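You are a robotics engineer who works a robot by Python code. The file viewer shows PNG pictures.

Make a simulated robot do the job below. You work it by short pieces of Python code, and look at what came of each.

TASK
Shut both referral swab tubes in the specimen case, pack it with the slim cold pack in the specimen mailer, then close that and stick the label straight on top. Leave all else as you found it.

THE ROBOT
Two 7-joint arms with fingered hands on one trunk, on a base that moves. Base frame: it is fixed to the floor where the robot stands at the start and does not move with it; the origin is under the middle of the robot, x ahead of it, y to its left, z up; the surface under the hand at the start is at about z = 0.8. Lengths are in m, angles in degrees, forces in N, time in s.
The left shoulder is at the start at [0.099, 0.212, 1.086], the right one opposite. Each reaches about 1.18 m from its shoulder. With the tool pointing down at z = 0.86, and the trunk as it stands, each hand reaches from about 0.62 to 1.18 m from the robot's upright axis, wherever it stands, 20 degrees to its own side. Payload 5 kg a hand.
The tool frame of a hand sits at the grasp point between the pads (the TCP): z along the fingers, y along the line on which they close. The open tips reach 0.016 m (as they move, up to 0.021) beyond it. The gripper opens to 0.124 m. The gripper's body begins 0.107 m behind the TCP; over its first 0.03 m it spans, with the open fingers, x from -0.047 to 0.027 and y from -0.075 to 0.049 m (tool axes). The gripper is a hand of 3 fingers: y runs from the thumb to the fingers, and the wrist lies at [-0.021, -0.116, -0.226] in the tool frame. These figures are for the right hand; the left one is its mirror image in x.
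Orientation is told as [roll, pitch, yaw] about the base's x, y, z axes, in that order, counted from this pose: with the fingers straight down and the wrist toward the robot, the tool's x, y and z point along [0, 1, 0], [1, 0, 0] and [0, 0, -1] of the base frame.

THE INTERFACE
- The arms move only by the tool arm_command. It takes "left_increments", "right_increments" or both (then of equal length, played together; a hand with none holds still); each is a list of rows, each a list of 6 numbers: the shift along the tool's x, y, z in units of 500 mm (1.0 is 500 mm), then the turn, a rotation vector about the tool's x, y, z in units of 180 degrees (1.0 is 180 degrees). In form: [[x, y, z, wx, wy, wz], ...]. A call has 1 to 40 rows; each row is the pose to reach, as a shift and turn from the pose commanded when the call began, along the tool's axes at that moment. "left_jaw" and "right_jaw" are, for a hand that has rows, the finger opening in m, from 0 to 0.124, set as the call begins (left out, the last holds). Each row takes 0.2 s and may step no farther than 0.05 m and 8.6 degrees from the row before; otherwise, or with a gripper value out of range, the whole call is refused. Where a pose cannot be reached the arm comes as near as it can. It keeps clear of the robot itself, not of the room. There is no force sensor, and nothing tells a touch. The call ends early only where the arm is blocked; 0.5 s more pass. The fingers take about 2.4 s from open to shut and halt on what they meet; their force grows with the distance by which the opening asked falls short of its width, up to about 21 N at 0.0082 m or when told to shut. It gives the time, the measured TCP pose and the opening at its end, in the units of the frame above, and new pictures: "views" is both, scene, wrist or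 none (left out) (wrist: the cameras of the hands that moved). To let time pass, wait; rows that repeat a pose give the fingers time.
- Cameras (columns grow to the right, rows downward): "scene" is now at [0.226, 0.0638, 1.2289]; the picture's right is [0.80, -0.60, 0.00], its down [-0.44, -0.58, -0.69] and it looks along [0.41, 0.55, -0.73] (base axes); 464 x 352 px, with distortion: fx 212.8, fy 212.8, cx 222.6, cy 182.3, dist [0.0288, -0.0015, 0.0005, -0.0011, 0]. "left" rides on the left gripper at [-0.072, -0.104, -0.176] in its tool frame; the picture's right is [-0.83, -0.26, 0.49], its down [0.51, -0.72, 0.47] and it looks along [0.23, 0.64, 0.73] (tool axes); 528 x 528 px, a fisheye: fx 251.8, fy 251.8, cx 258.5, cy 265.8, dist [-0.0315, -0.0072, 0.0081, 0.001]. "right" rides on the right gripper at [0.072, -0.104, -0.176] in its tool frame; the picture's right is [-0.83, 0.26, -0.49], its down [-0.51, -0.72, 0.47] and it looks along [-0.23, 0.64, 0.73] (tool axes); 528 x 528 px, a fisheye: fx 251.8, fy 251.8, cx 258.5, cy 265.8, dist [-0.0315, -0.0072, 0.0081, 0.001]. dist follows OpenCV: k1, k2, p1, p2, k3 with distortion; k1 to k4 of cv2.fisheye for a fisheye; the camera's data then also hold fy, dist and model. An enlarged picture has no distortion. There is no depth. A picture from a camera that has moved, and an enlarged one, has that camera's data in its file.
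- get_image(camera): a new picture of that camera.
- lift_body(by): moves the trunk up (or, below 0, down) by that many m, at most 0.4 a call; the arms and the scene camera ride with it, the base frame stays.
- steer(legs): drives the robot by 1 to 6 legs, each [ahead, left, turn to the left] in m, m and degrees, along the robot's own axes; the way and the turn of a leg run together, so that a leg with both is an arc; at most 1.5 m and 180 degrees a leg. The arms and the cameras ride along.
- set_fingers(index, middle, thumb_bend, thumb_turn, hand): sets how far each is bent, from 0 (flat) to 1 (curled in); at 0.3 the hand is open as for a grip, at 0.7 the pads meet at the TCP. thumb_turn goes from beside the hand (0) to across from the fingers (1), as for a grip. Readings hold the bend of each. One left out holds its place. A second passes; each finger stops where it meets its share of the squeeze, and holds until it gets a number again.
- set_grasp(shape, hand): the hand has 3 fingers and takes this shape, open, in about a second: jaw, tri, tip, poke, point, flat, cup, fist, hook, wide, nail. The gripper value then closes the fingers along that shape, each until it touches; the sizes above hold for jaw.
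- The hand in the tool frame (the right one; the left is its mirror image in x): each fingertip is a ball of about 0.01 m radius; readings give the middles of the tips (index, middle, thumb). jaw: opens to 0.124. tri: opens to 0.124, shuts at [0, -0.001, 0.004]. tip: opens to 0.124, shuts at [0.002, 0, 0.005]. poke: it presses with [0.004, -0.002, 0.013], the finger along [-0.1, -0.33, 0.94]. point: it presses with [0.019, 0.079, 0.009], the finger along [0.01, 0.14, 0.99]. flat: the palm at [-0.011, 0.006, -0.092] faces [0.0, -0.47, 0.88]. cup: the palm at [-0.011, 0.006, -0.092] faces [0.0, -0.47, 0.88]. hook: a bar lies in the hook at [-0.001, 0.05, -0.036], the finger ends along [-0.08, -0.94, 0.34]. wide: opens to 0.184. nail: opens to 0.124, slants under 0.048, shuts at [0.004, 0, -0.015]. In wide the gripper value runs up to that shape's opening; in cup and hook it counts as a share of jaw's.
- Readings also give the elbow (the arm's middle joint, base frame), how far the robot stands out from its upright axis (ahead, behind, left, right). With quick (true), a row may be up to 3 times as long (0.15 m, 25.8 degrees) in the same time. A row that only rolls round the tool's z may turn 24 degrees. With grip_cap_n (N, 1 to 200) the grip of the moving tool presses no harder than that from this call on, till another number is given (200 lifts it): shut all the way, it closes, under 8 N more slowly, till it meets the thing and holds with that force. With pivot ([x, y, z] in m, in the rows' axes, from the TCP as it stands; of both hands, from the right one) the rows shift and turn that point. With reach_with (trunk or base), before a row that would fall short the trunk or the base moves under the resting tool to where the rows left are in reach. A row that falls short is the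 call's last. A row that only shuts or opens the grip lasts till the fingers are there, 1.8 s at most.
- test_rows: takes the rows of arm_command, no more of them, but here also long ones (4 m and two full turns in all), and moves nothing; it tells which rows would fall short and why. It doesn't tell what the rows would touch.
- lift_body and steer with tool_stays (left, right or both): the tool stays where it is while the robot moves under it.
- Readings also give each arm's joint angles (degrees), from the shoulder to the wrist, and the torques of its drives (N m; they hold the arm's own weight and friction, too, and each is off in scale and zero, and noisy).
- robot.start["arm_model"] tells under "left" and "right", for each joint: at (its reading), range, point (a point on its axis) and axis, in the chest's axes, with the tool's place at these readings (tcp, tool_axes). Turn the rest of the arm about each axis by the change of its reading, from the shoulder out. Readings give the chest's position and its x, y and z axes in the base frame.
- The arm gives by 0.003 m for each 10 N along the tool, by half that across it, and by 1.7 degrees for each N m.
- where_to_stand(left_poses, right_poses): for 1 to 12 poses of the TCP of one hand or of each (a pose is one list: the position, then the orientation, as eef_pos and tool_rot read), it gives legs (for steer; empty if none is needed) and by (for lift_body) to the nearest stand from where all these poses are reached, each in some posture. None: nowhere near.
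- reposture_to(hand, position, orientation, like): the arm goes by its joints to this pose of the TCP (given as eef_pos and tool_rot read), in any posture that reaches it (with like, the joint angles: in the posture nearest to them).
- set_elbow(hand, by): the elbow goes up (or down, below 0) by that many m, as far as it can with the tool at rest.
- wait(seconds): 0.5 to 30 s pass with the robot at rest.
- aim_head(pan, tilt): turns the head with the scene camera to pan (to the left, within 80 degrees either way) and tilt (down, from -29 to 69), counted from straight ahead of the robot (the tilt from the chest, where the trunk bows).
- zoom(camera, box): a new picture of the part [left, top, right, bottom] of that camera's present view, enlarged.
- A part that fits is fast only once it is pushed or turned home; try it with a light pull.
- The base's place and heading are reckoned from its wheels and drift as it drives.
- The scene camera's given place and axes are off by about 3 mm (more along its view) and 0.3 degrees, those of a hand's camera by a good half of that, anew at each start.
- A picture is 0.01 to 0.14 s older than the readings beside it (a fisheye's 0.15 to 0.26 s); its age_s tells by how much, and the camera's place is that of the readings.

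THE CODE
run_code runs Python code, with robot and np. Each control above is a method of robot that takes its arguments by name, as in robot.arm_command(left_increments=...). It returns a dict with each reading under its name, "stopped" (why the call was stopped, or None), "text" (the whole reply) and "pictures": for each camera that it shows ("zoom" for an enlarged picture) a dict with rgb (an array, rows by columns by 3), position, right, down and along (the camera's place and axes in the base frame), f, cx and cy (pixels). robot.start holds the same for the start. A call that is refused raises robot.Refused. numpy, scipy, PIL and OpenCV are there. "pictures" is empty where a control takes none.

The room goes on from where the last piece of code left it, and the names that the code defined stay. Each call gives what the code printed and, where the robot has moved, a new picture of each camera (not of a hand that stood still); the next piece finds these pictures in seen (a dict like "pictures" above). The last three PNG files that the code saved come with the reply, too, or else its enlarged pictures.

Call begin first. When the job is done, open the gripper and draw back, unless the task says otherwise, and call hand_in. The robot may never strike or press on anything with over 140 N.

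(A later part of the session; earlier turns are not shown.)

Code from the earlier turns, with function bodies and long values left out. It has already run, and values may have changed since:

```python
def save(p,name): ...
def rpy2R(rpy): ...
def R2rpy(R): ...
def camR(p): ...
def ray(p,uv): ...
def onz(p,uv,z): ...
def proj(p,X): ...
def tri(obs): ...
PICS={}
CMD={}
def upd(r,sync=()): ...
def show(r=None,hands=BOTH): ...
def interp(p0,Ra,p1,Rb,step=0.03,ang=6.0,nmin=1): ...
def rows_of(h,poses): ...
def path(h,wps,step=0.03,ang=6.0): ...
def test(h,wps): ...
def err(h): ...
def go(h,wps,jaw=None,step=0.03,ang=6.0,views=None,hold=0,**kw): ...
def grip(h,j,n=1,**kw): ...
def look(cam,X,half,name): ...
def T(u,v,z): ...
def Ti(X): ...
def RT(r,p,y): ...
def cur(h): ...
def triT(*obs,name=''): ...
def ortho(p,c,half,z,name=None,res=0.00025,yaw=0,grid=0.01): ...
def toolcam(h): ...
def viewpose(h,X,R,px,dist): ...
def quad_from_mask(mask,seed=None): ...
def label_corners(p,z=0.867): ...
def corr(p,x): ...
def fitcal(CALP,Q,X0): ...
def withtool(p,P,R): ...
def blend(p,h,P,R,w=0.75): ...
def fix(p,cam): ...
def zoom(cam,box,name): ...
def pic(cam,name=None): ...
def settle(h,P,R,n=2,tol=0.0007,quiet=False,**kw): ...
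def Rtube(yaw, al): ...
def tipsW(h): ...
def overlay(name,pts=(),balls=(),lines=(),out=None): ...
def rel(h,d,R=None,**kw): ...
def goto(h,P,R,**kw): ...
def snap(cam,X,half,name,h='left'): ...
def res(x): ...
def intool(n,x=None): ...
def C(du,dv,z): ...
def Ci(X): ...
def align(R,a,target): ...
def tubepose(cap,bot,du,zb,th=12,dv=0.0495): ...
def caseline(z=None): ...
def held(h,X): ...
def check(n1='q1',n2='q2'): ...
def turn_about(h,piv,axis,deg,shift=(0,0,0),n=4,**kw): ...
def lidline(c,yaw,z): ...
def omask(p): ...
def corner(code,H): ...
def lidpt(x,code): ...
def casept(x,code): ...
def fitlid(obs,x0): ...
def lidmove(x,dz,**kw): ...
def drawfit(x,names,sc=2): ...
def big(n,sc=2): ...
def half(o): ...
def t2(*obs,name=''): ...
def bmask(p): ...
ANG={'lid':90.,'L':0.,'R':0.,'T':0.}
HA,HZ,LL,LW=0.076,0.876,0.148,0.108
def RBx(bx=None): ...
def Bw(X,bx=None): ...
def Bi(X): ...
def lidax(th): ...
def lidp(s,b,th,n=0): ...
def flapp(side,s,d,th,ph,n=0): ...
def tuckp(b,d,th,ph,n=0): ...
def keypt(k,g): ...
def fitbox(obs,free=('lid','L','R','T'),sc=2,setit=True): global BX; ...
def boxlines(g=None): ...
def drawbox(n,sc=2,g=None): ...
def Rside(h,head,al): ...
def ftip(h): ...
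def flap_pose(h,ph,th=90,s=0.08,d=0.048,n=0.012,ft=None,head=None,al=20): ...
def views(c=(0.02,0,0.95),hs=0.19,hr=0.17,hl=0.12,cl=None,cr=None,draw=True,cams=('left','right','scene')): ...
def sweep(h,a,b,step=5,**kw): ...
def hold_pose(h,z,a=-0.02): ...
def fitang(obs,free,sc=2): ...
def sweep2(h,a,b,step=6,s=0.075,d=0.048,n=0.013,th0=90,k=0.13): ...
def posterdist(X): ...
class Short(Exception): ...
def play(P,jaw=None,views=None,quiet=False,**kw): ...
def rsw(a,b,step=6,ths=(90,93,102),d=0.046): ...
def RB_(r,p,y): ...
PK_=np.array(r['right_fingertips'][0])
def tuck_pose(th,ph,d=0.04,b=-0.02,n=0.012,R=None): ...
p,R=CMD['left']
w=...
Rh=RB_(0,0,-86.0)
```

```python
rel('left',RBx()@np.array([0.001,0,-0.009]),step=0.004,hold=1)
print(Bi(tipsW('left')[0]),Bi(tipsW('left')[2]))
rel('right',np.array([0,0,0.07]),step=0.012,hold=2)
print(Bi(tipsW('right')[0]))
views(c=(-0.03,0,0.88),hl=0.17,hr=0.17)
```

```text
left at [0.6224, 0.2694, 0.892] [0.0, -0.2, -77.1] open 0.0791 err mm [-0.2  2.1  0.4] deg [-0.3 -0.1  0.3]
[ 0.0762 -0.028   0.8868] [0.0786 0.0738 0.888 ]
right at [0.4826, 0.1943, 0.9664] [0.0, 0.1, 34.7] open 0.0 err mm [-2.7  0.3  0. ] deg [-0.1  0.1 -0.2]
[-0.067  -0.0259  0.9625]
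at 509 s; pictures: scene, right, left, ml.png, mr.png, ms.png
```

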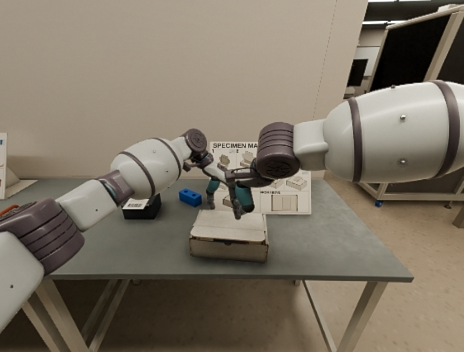

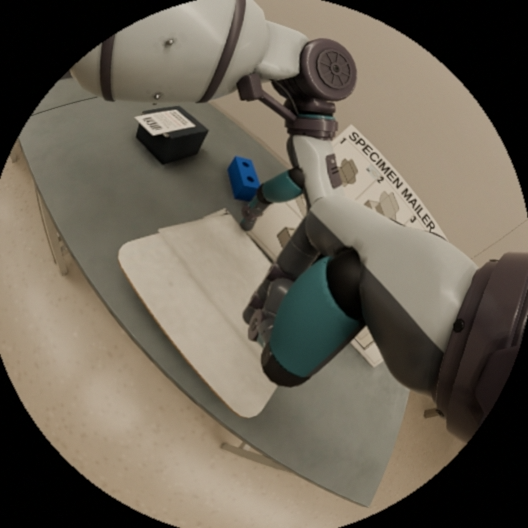

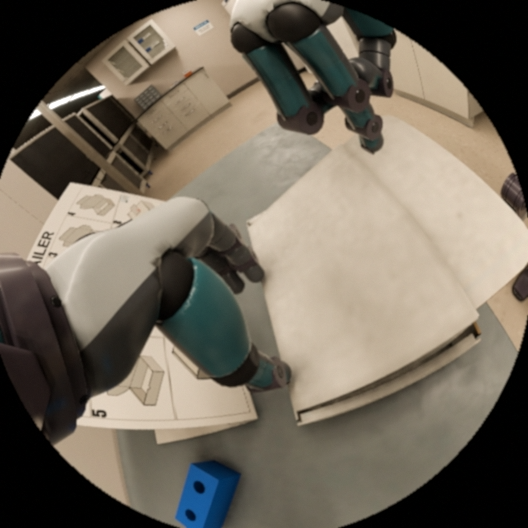

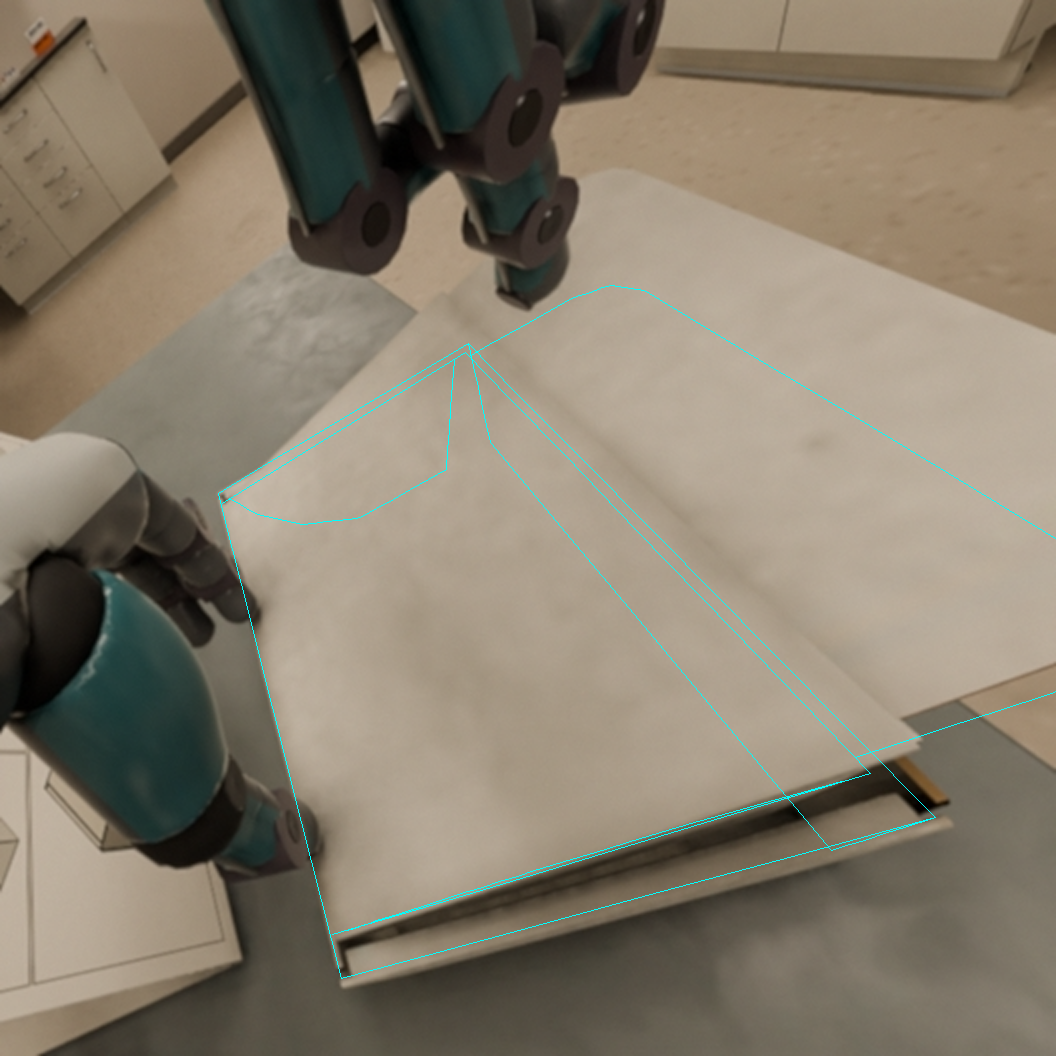

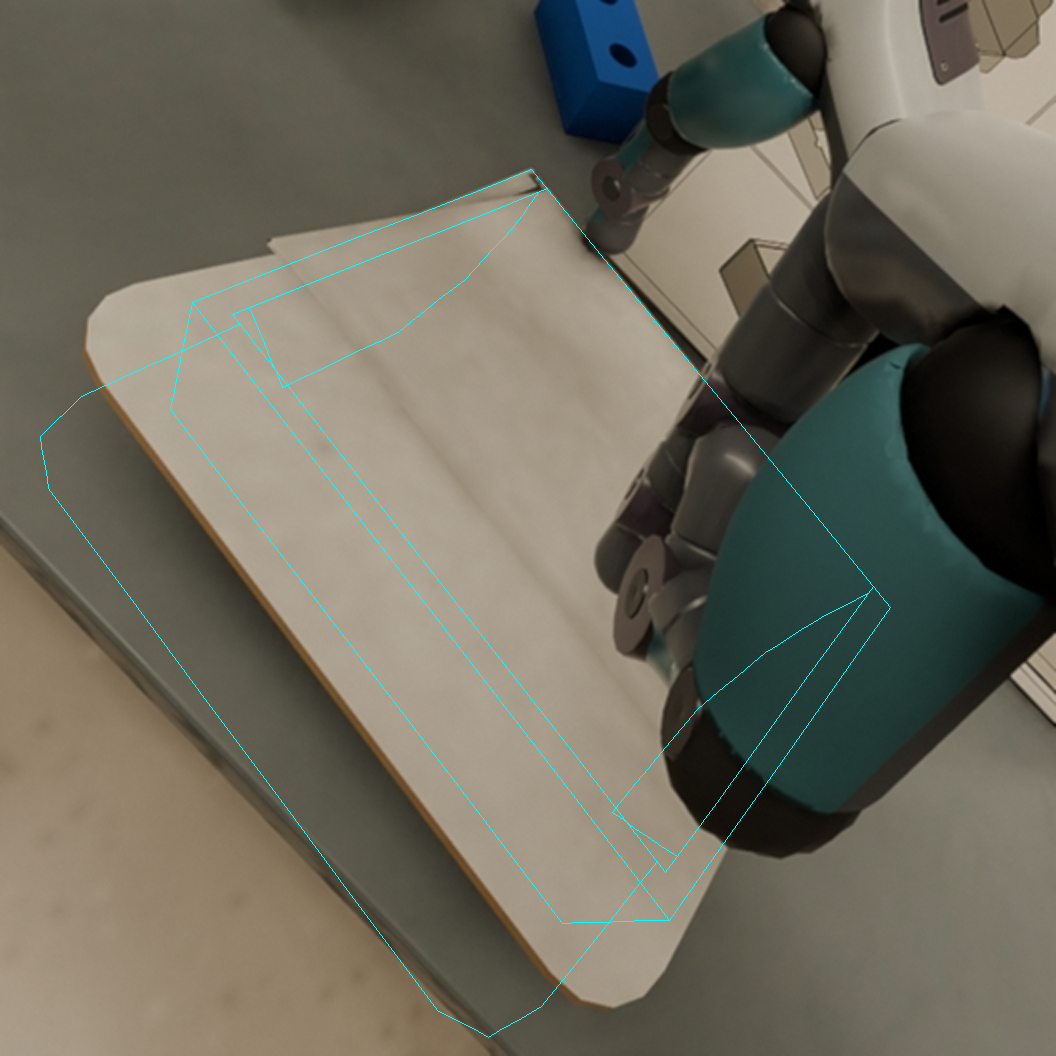

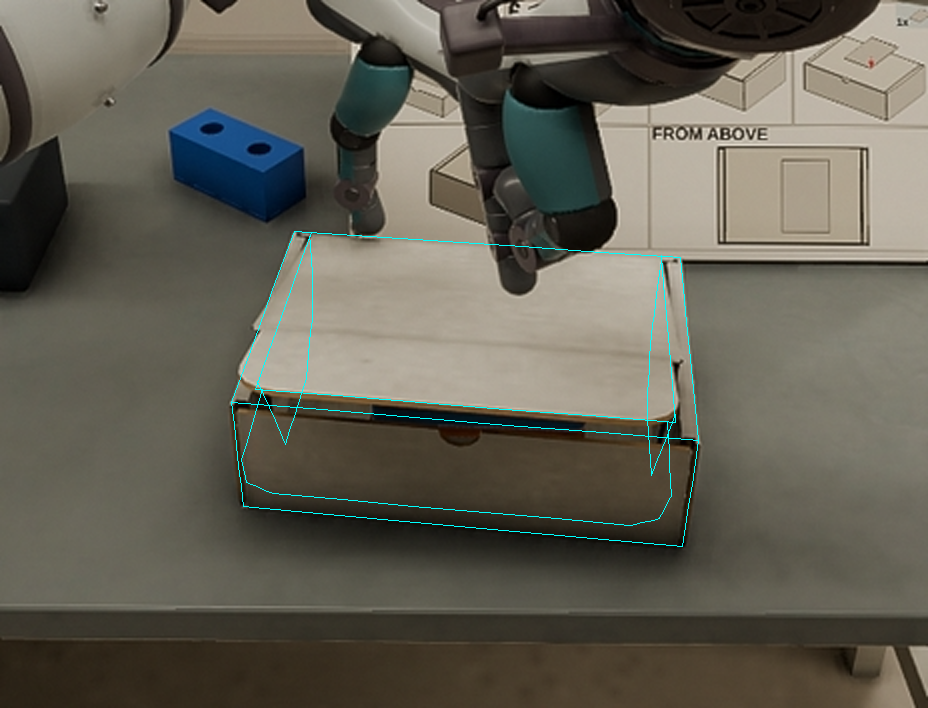

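```python
ANG['lid']=13
fitbox({'ms':{'ftL':(231,402),'ftR':(701,440),'btL':(293,232),'btR':(683,258),'fbR':(683,546),'lidL':(254,327),'lidR':(682,361)},
        'mr':{'btL':(530,169),'lidL':(270,243)},
        'ml':{'btL':(343,986),'btR':(219,494),'lidL':(920,745),'ftL':(951,820)}},free=('lid',))
def wallphi(th):
    c=lidp(LL,0,th); dx=c[0]+0.0775; dz=c[2]-0.8745
    return th+np.degrees(np.arctan2(dz,dx)-np.arcsin(min(1,0.0015/np.hypot(dx,dz))))
Rk=RB_(0,-45,0)
ths=[0.0,0.3,0.6,1,1.5,2,3,4,6,8,10,12,14]
cre=[tuck_pose(t,wallphi(t),d=0.055,n=0.0115,R=Rk) for t in ths]
for t,(P,R) in zip(ths,cre): print(t,round(wallphi(t),1),Bi(P+R@PK_).round(4))
pre=[tuck_pose(13,2,d=0.05,n=0.035,R=Rk),tuck_pose(13,2,d=0.055,n=0.0115,R=Rk),tuck_pose(6,2,d=0.055,n=0.0115,R=Rk)]
print(test('right',pre+cre))
```

```text
box [ 0.5865  0.0811 -6.7925] {'lid': 15.9, 'L': 96.0, 'R': 95.2, 'T': 2.0} rms mm 1.1 max 2.6
0.0 -0.0 [-0.127  -0.02    0.8875]
0.3 8.2 [-0.1281 -0.02    0.8806]
0.6 15.8 [-0.1281 -0.02    0.8742]
1 24.9 [-0.1269 -0.02    0.8669]
1.5 34.4 [-0.1244 -0.02    0.8597]
2 42.1 [-0.1214 -0.02    0.8545]
3 53.4 [-0.1157 -0.02    0.8487]
4 61.1 [-0.1112 -0.02    0.8464]
6 70.8 [-0.105  -0.02    0.8466]
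8 76.9 [-0.1011 -0.02    0.8495]
10 81.1 [-0.0985 -0.02    0.8534]
12 84.3 [-0.0965 -0.02    0.8579]
14 86.9 [-0.0948 -0.02    0.8626]
every row is in reach
right fingertips at the last pose, as now bent (base frame): [[0.448, 0.201, 0.862], [0.404, 0.177, 0.901], [0.405, 0.199, 0.896]]
at 509 s; pictures: scene
```

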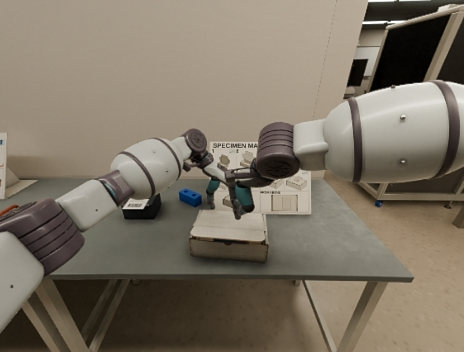

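```python
go('right',[tuck_pose(16,2,d=0.053,n=0.04,R=Rk)],step=0.02,ang=6)
go('right',[tuck_pose(15,2,d=0.054,n=0.0115,R=Rk),tuck_pose(7,2,d=0.054,n=0.0115,R=Rk)]+cre[:7],step=0.01,hold=1)
print(Bi(tipsW('right')[0])); show()
ANG.update(lid=3,T=53)
views(c=(-0.06,0,0.87),hl=0.15,hr=0.15)
```

```text
right at [0.4321, 0.1938, 0.9698] [0.2, -44.8, 8.9] open 0.0 err mm [-0.8 -0.   1.5] deg [0.1 0.2 0.3]
right at [0.4229, 0.1941, 0.8541] [0.4, -45.0, 8.8] open 0.0 err mm [-2.4  1.5  5.5] deg [0.3 0.  0.4]
[-0.1217 -0.0169  0.8514]
t 516.0 stopped None base [-0.2381, 0.0411, 15.6]
  left [0.6216, 0.2691, 0.8914] [0.1, 0.0, -77.1] open 0.0802 J [109.2, 18.5, -67.4, 57.8, 100.7, -77.9, -58.3] elb [0.192, 0.5041, 1.0672]
  right [0.4229, 0.1941, 0.8541] [0.4, -45.0, 8.8] open 0.0 J [122.5, 27.4, -124.9, 129.3, -5.2, -107.2, 121.1] elb [0.3716, -0.2113, 1.1391]
at 516 s; pictures: scene, right, ml.png, mr.png, ms.png
```

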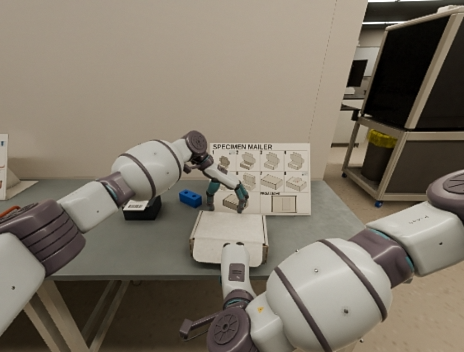

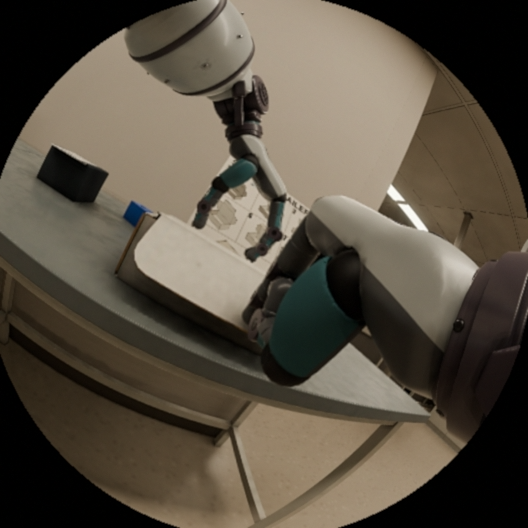

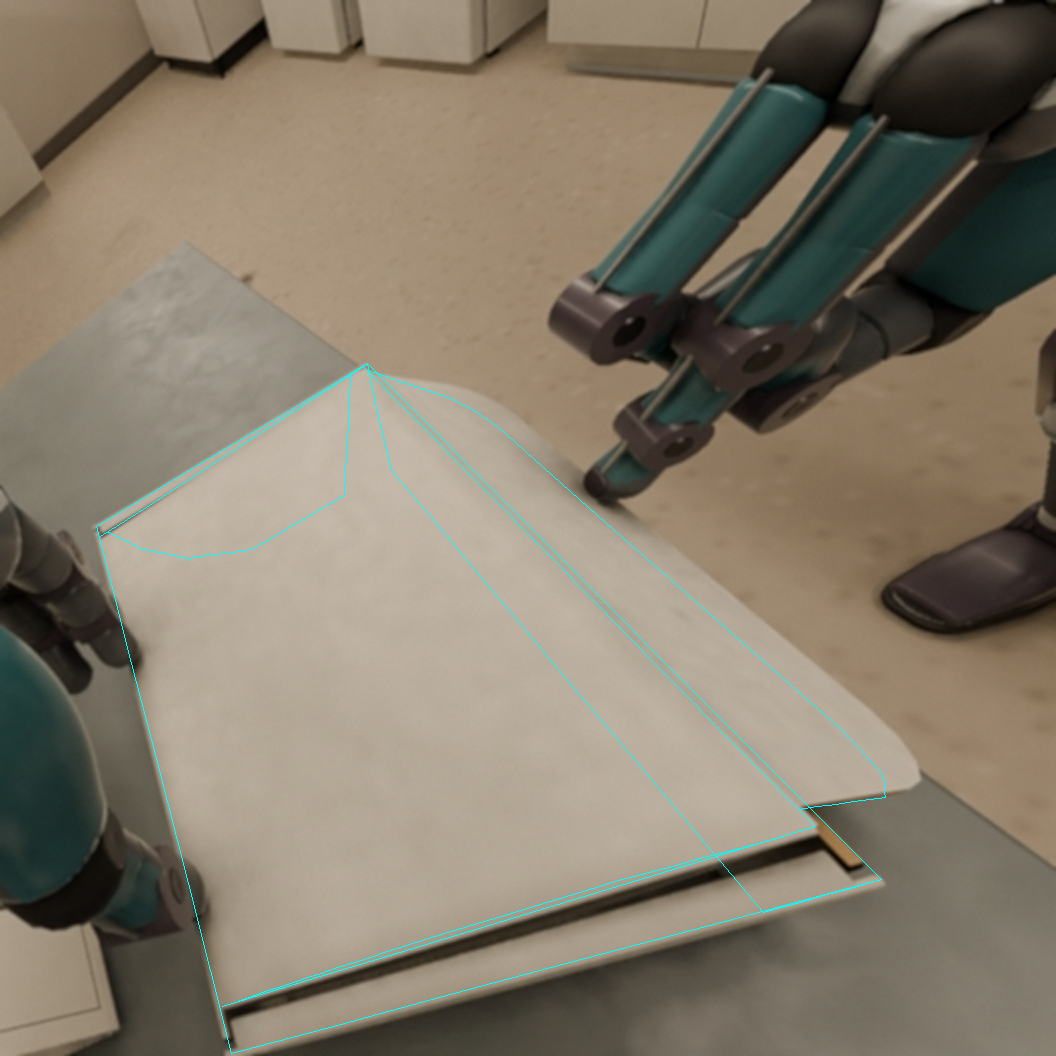

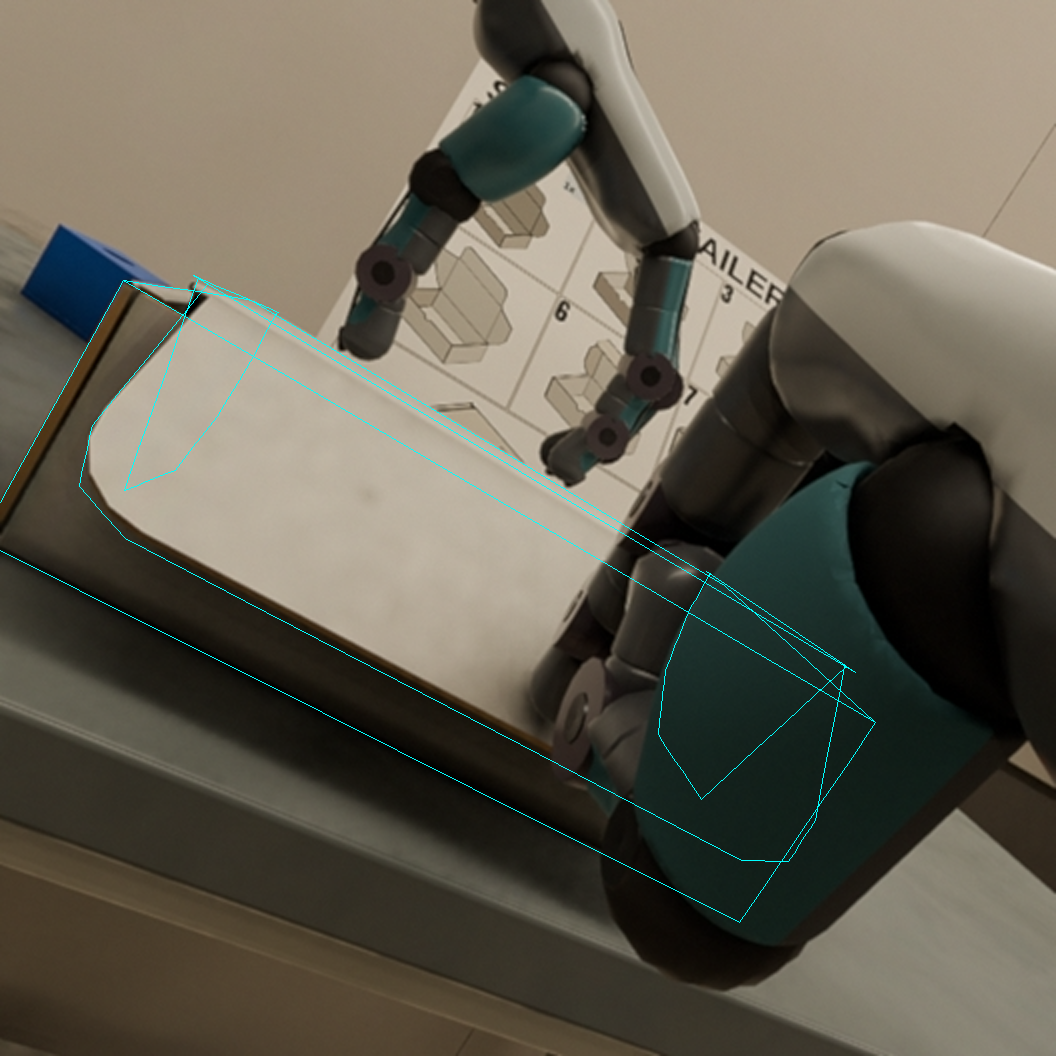

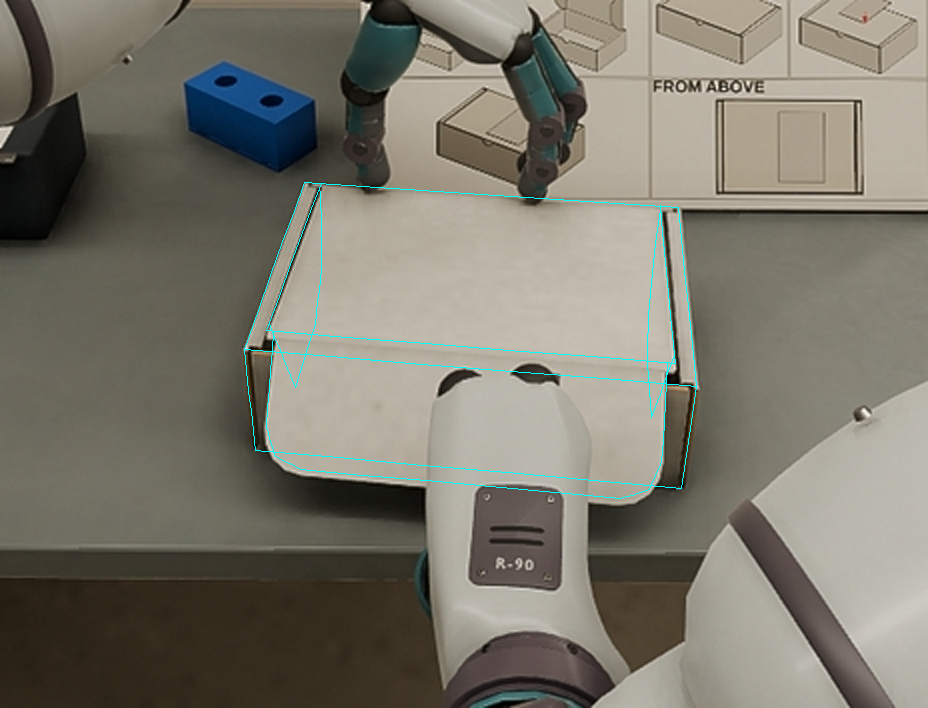

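```python
go('right',cre[7:12],step=0.005,hold=1)
print(Bi(tipsW('right')[0])); show()
ANG.update(lid=9,T=78)
views(c=(-0.06,0,0.87),hl=0.15,hr=0.15)
```

```text
right at [0.4411, 0.1963, 0.8598] [0.2, -44.8, 8.9] open 0.0 err mm [-3.2  0.7  2.1] deg [0.1 0.2 0.3]
[-0.1034 -0.0174  0.8571]
t 517.9 stopped None base [-0.2381, 0.0411, 15.6]
  left [0.622, 0.2689, 0.8918] [0.0, -0.2, -77.1] open 0.0799 J [109.2, 18.5, -67.4, 57.8, 100.7, -78.0, -58.4] elb [0.192, 0.5041, 1.0672]
  right [0.4411, 0.1963, 0.8598] [0.2, -44.8, 8.9] open 0.0 J [123.7, 28.3, -124.2, 128.0, -4.1, -104.4, 120.5] elb [0.3707, -0.2172, 1.1485]
at 518 s; pictures: scene, right, ml.png, mr.png, ms.png
```

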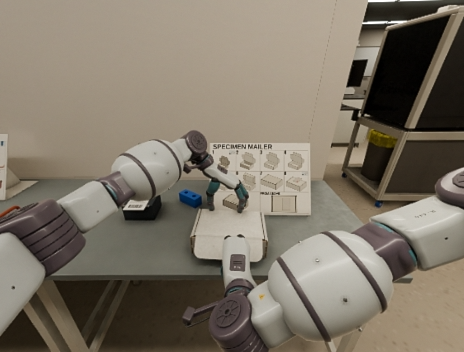

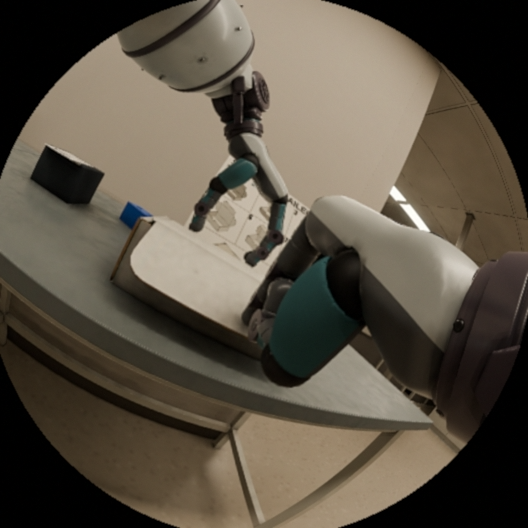

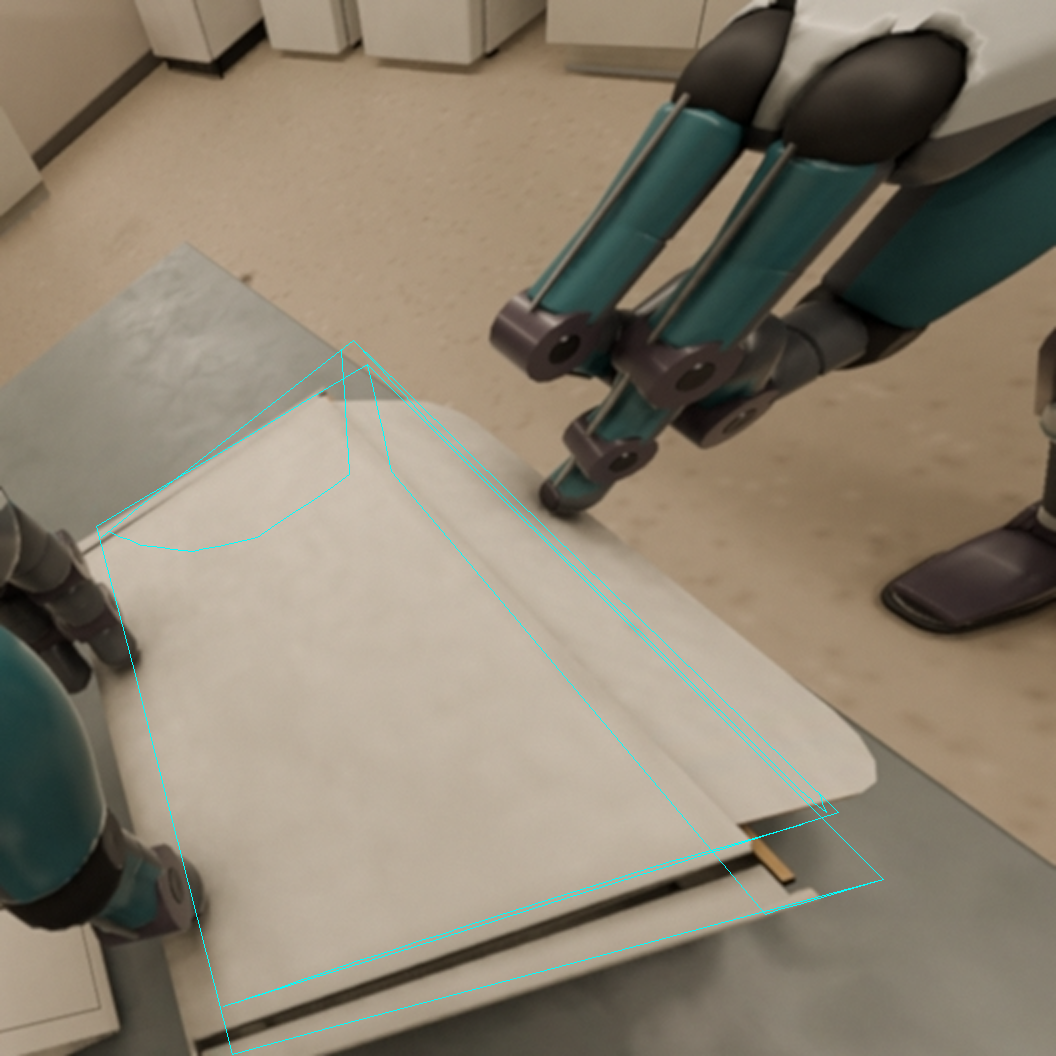

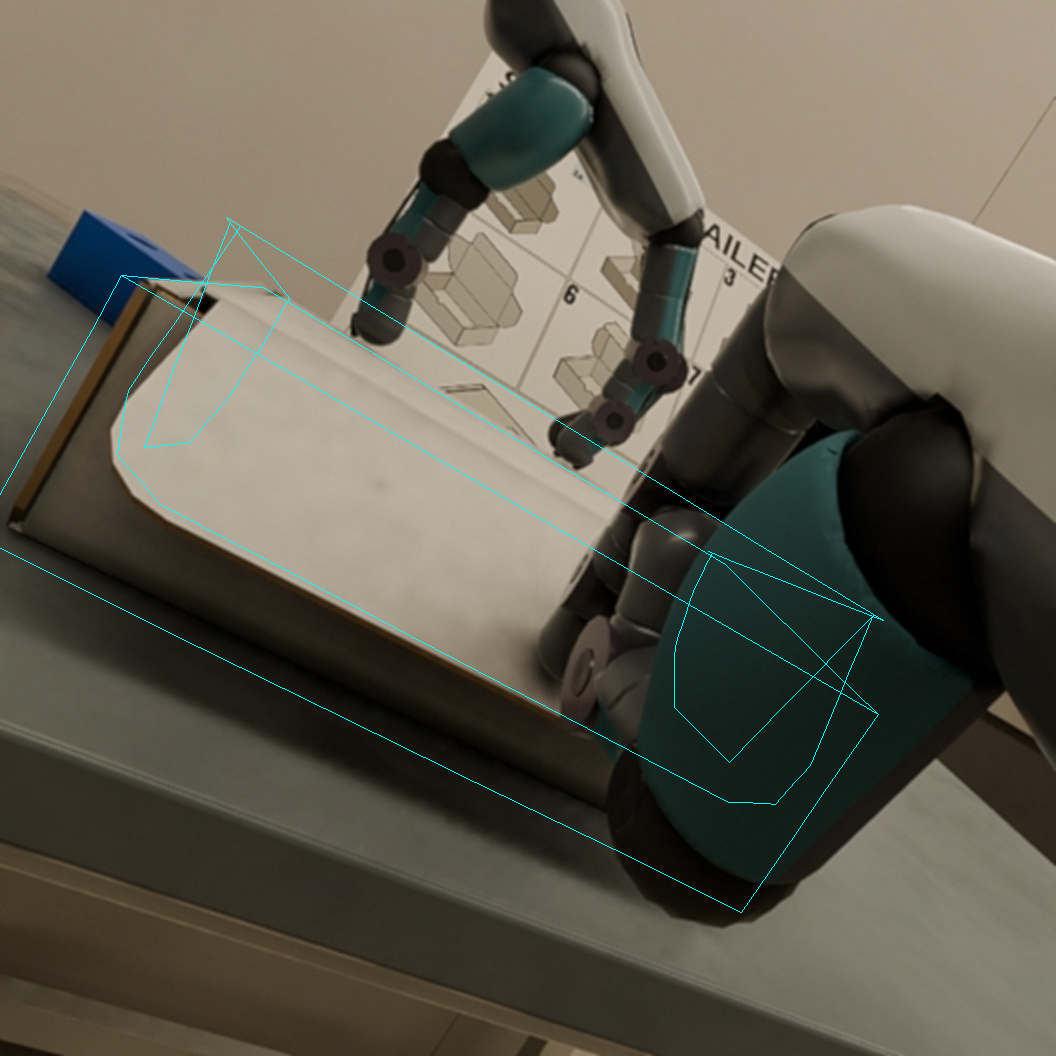

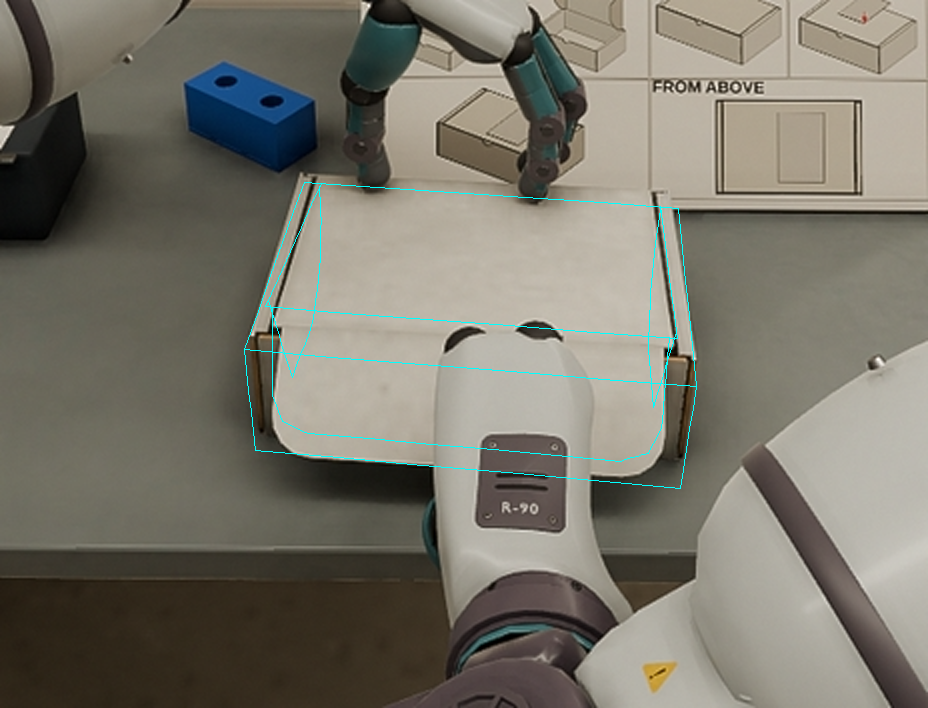

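```python
rel('right',RBx()@np.array([-0.05,0,0.035]),step=0.012)
rel('left',np.array([0,0,0.02]),step=0.01,hold=1)
BX=np.array([0.606,0.083,-4.5]); ANG.update(lid=10,T=25)
views(c=(-0.03,0,0.87),hl=0.17,hr=0.17)
```

```text
right at [0.3923, 0.1883, 0.8936] [0.2, -44.8, 8.9] open 0.0 err mm [-2.6  0.3  0.9] deg [0.1 0.2 0.3]
left at [0.6223, 0.2705, 0.9125] [0.0, -0.2, -77.1] open 0.0797 err mm [-0.3  3.2  0.9] deg [-0.3 -0.1  0.3]
at 521 s; pictures: scene, right, left, ml.png, mr.png, ms.png
```

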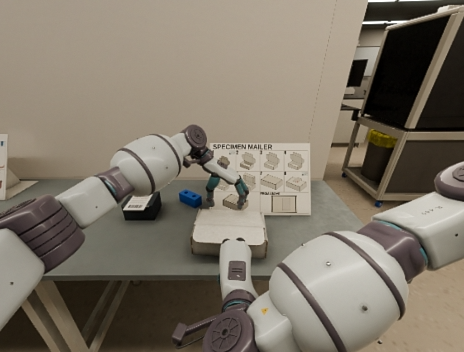

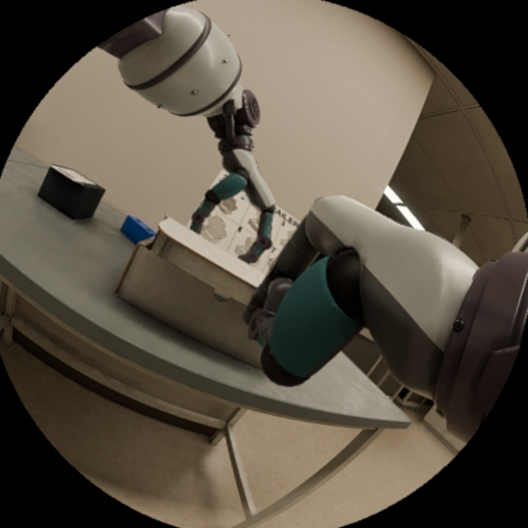

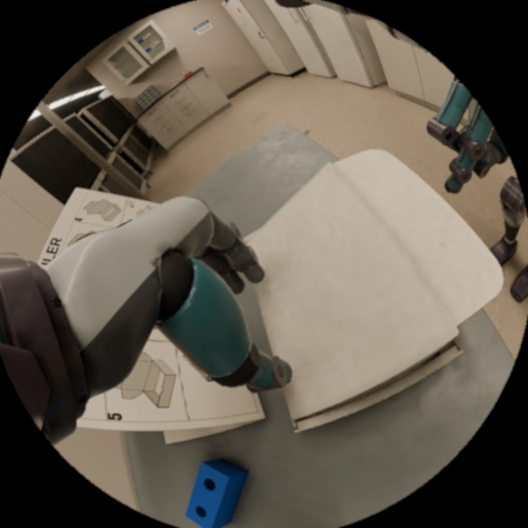

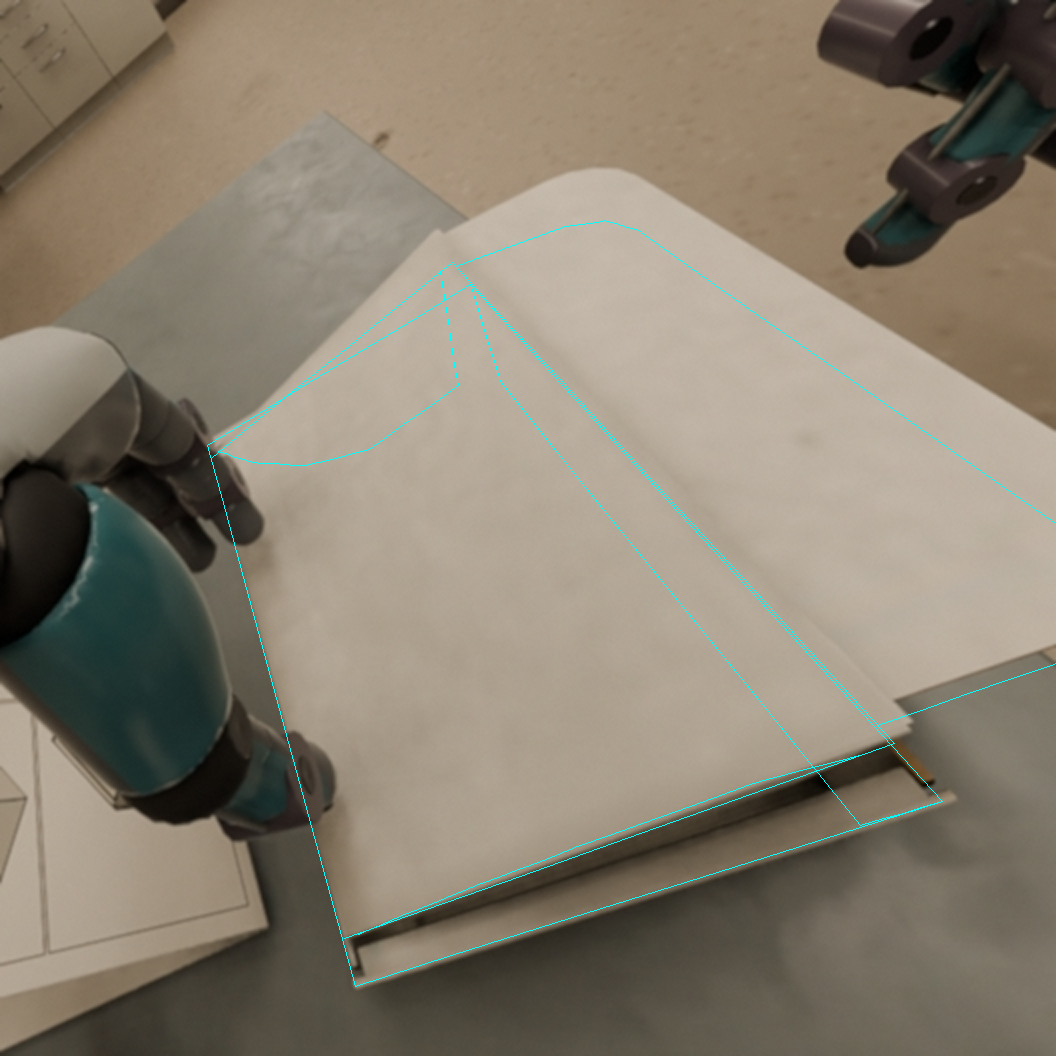

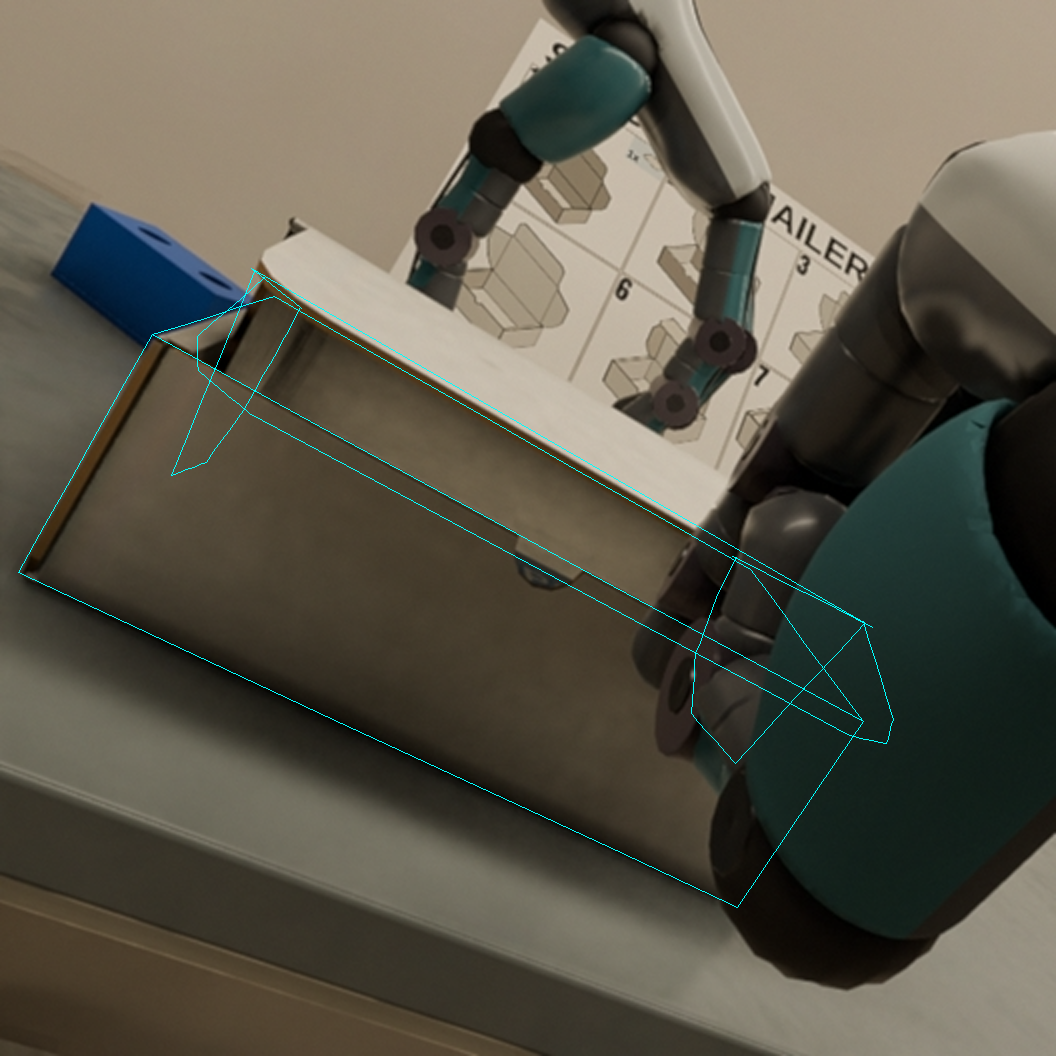

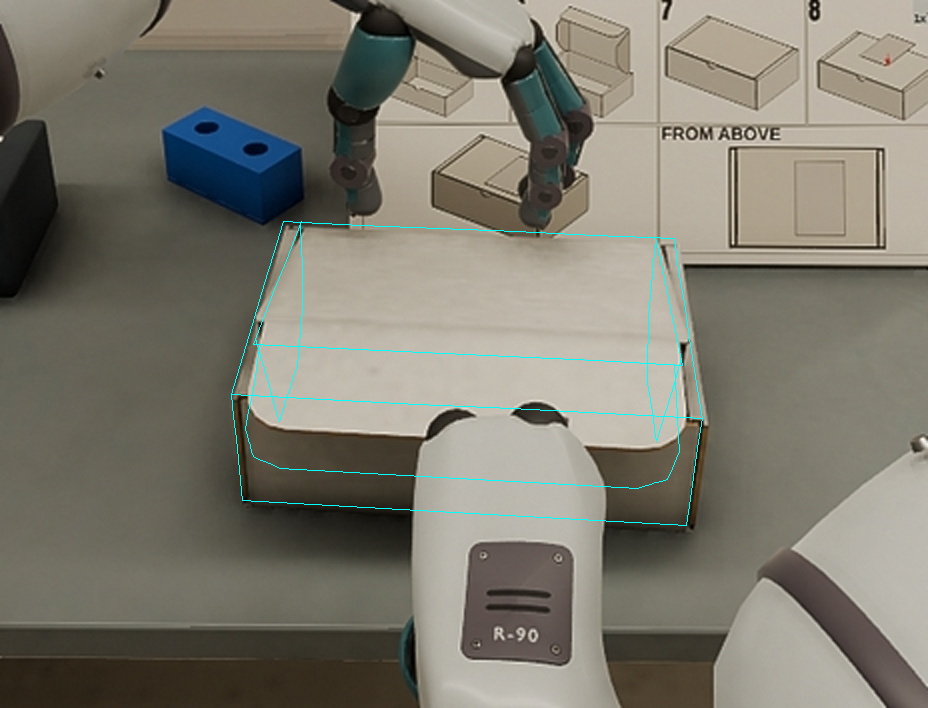

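```python
ANG.update(lid=16,T=20)
fitbox({'ms':{'ftL':(235,395),'ftR':(708,420),'btL':(286,223),'btR':(679,240),'fbR':(694,527),'fbL':(246,502),'lidL':(257,320),'lidR':(689,342)},
        'mr':{'ftL':(152,335),'fbL':(21,573),'lidL':(291,221),'notchL':(519,537),'notchR':(583,572)},
        'ml':{'btL':(357,988),'btR':(208,443),'lidL':(912,725),'ftL':(956,796),'lidR':(440,230)}},free=('lid',))
for Tt in (15,20,25):
    print(Tt,[ (proj(PICS[n],Bw(tuckp(0.06,0.0685,ANG['lid'],Tt)))*2).round() for n in ('mr','ms','ml')])
Rh=RB_(0,0,-86.5)
Ph=Bw([0.0995,0.01,0.915])
print('poster dist',posterdist(Bw([0.0995+0.03,-0.04,0.84])))
goto('left',Ph,Rh,step=0.012)
print([Bi(x).round(4) for x in tipsW('left')])
ANG['T']=20
views(c=(0.0,0,0.87),hl=0.17,hr=0.17)
```

```text
box [ 0.6036  0.0815 -4.4579] {'lid': 16.0, 'L': 96.0, 'R': 95.2, 'T': 20.0} rms mm 1.3 max 3.4
15 [array([431., 339.]), array([329., 417.]), array([1048.,  389.])]
20 [array([417., 362.]), array([330., 427.]), array([1035.,  406.])]
25 [array([403., 384.]), array([331., 435.]), array([1020.,  422.])]
poster dist 0.03060659961093544
left at [0.6561, 0.2667, 0.9129] [0.0, 0.0, -75.8] open 0.0798 err mm [ 0.2  1.2 -1.2] deg [-0.3 -0.1 -0. ]
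[array([ 0.0948, -0.0416,  0.9084]), array([ 0.1188, -0.0412,  0.9085]), array([0.0971, 0.0582, 0.9088])]
at 522 s; pictures: scene, left, ml.png, mr.png, ms.png
```

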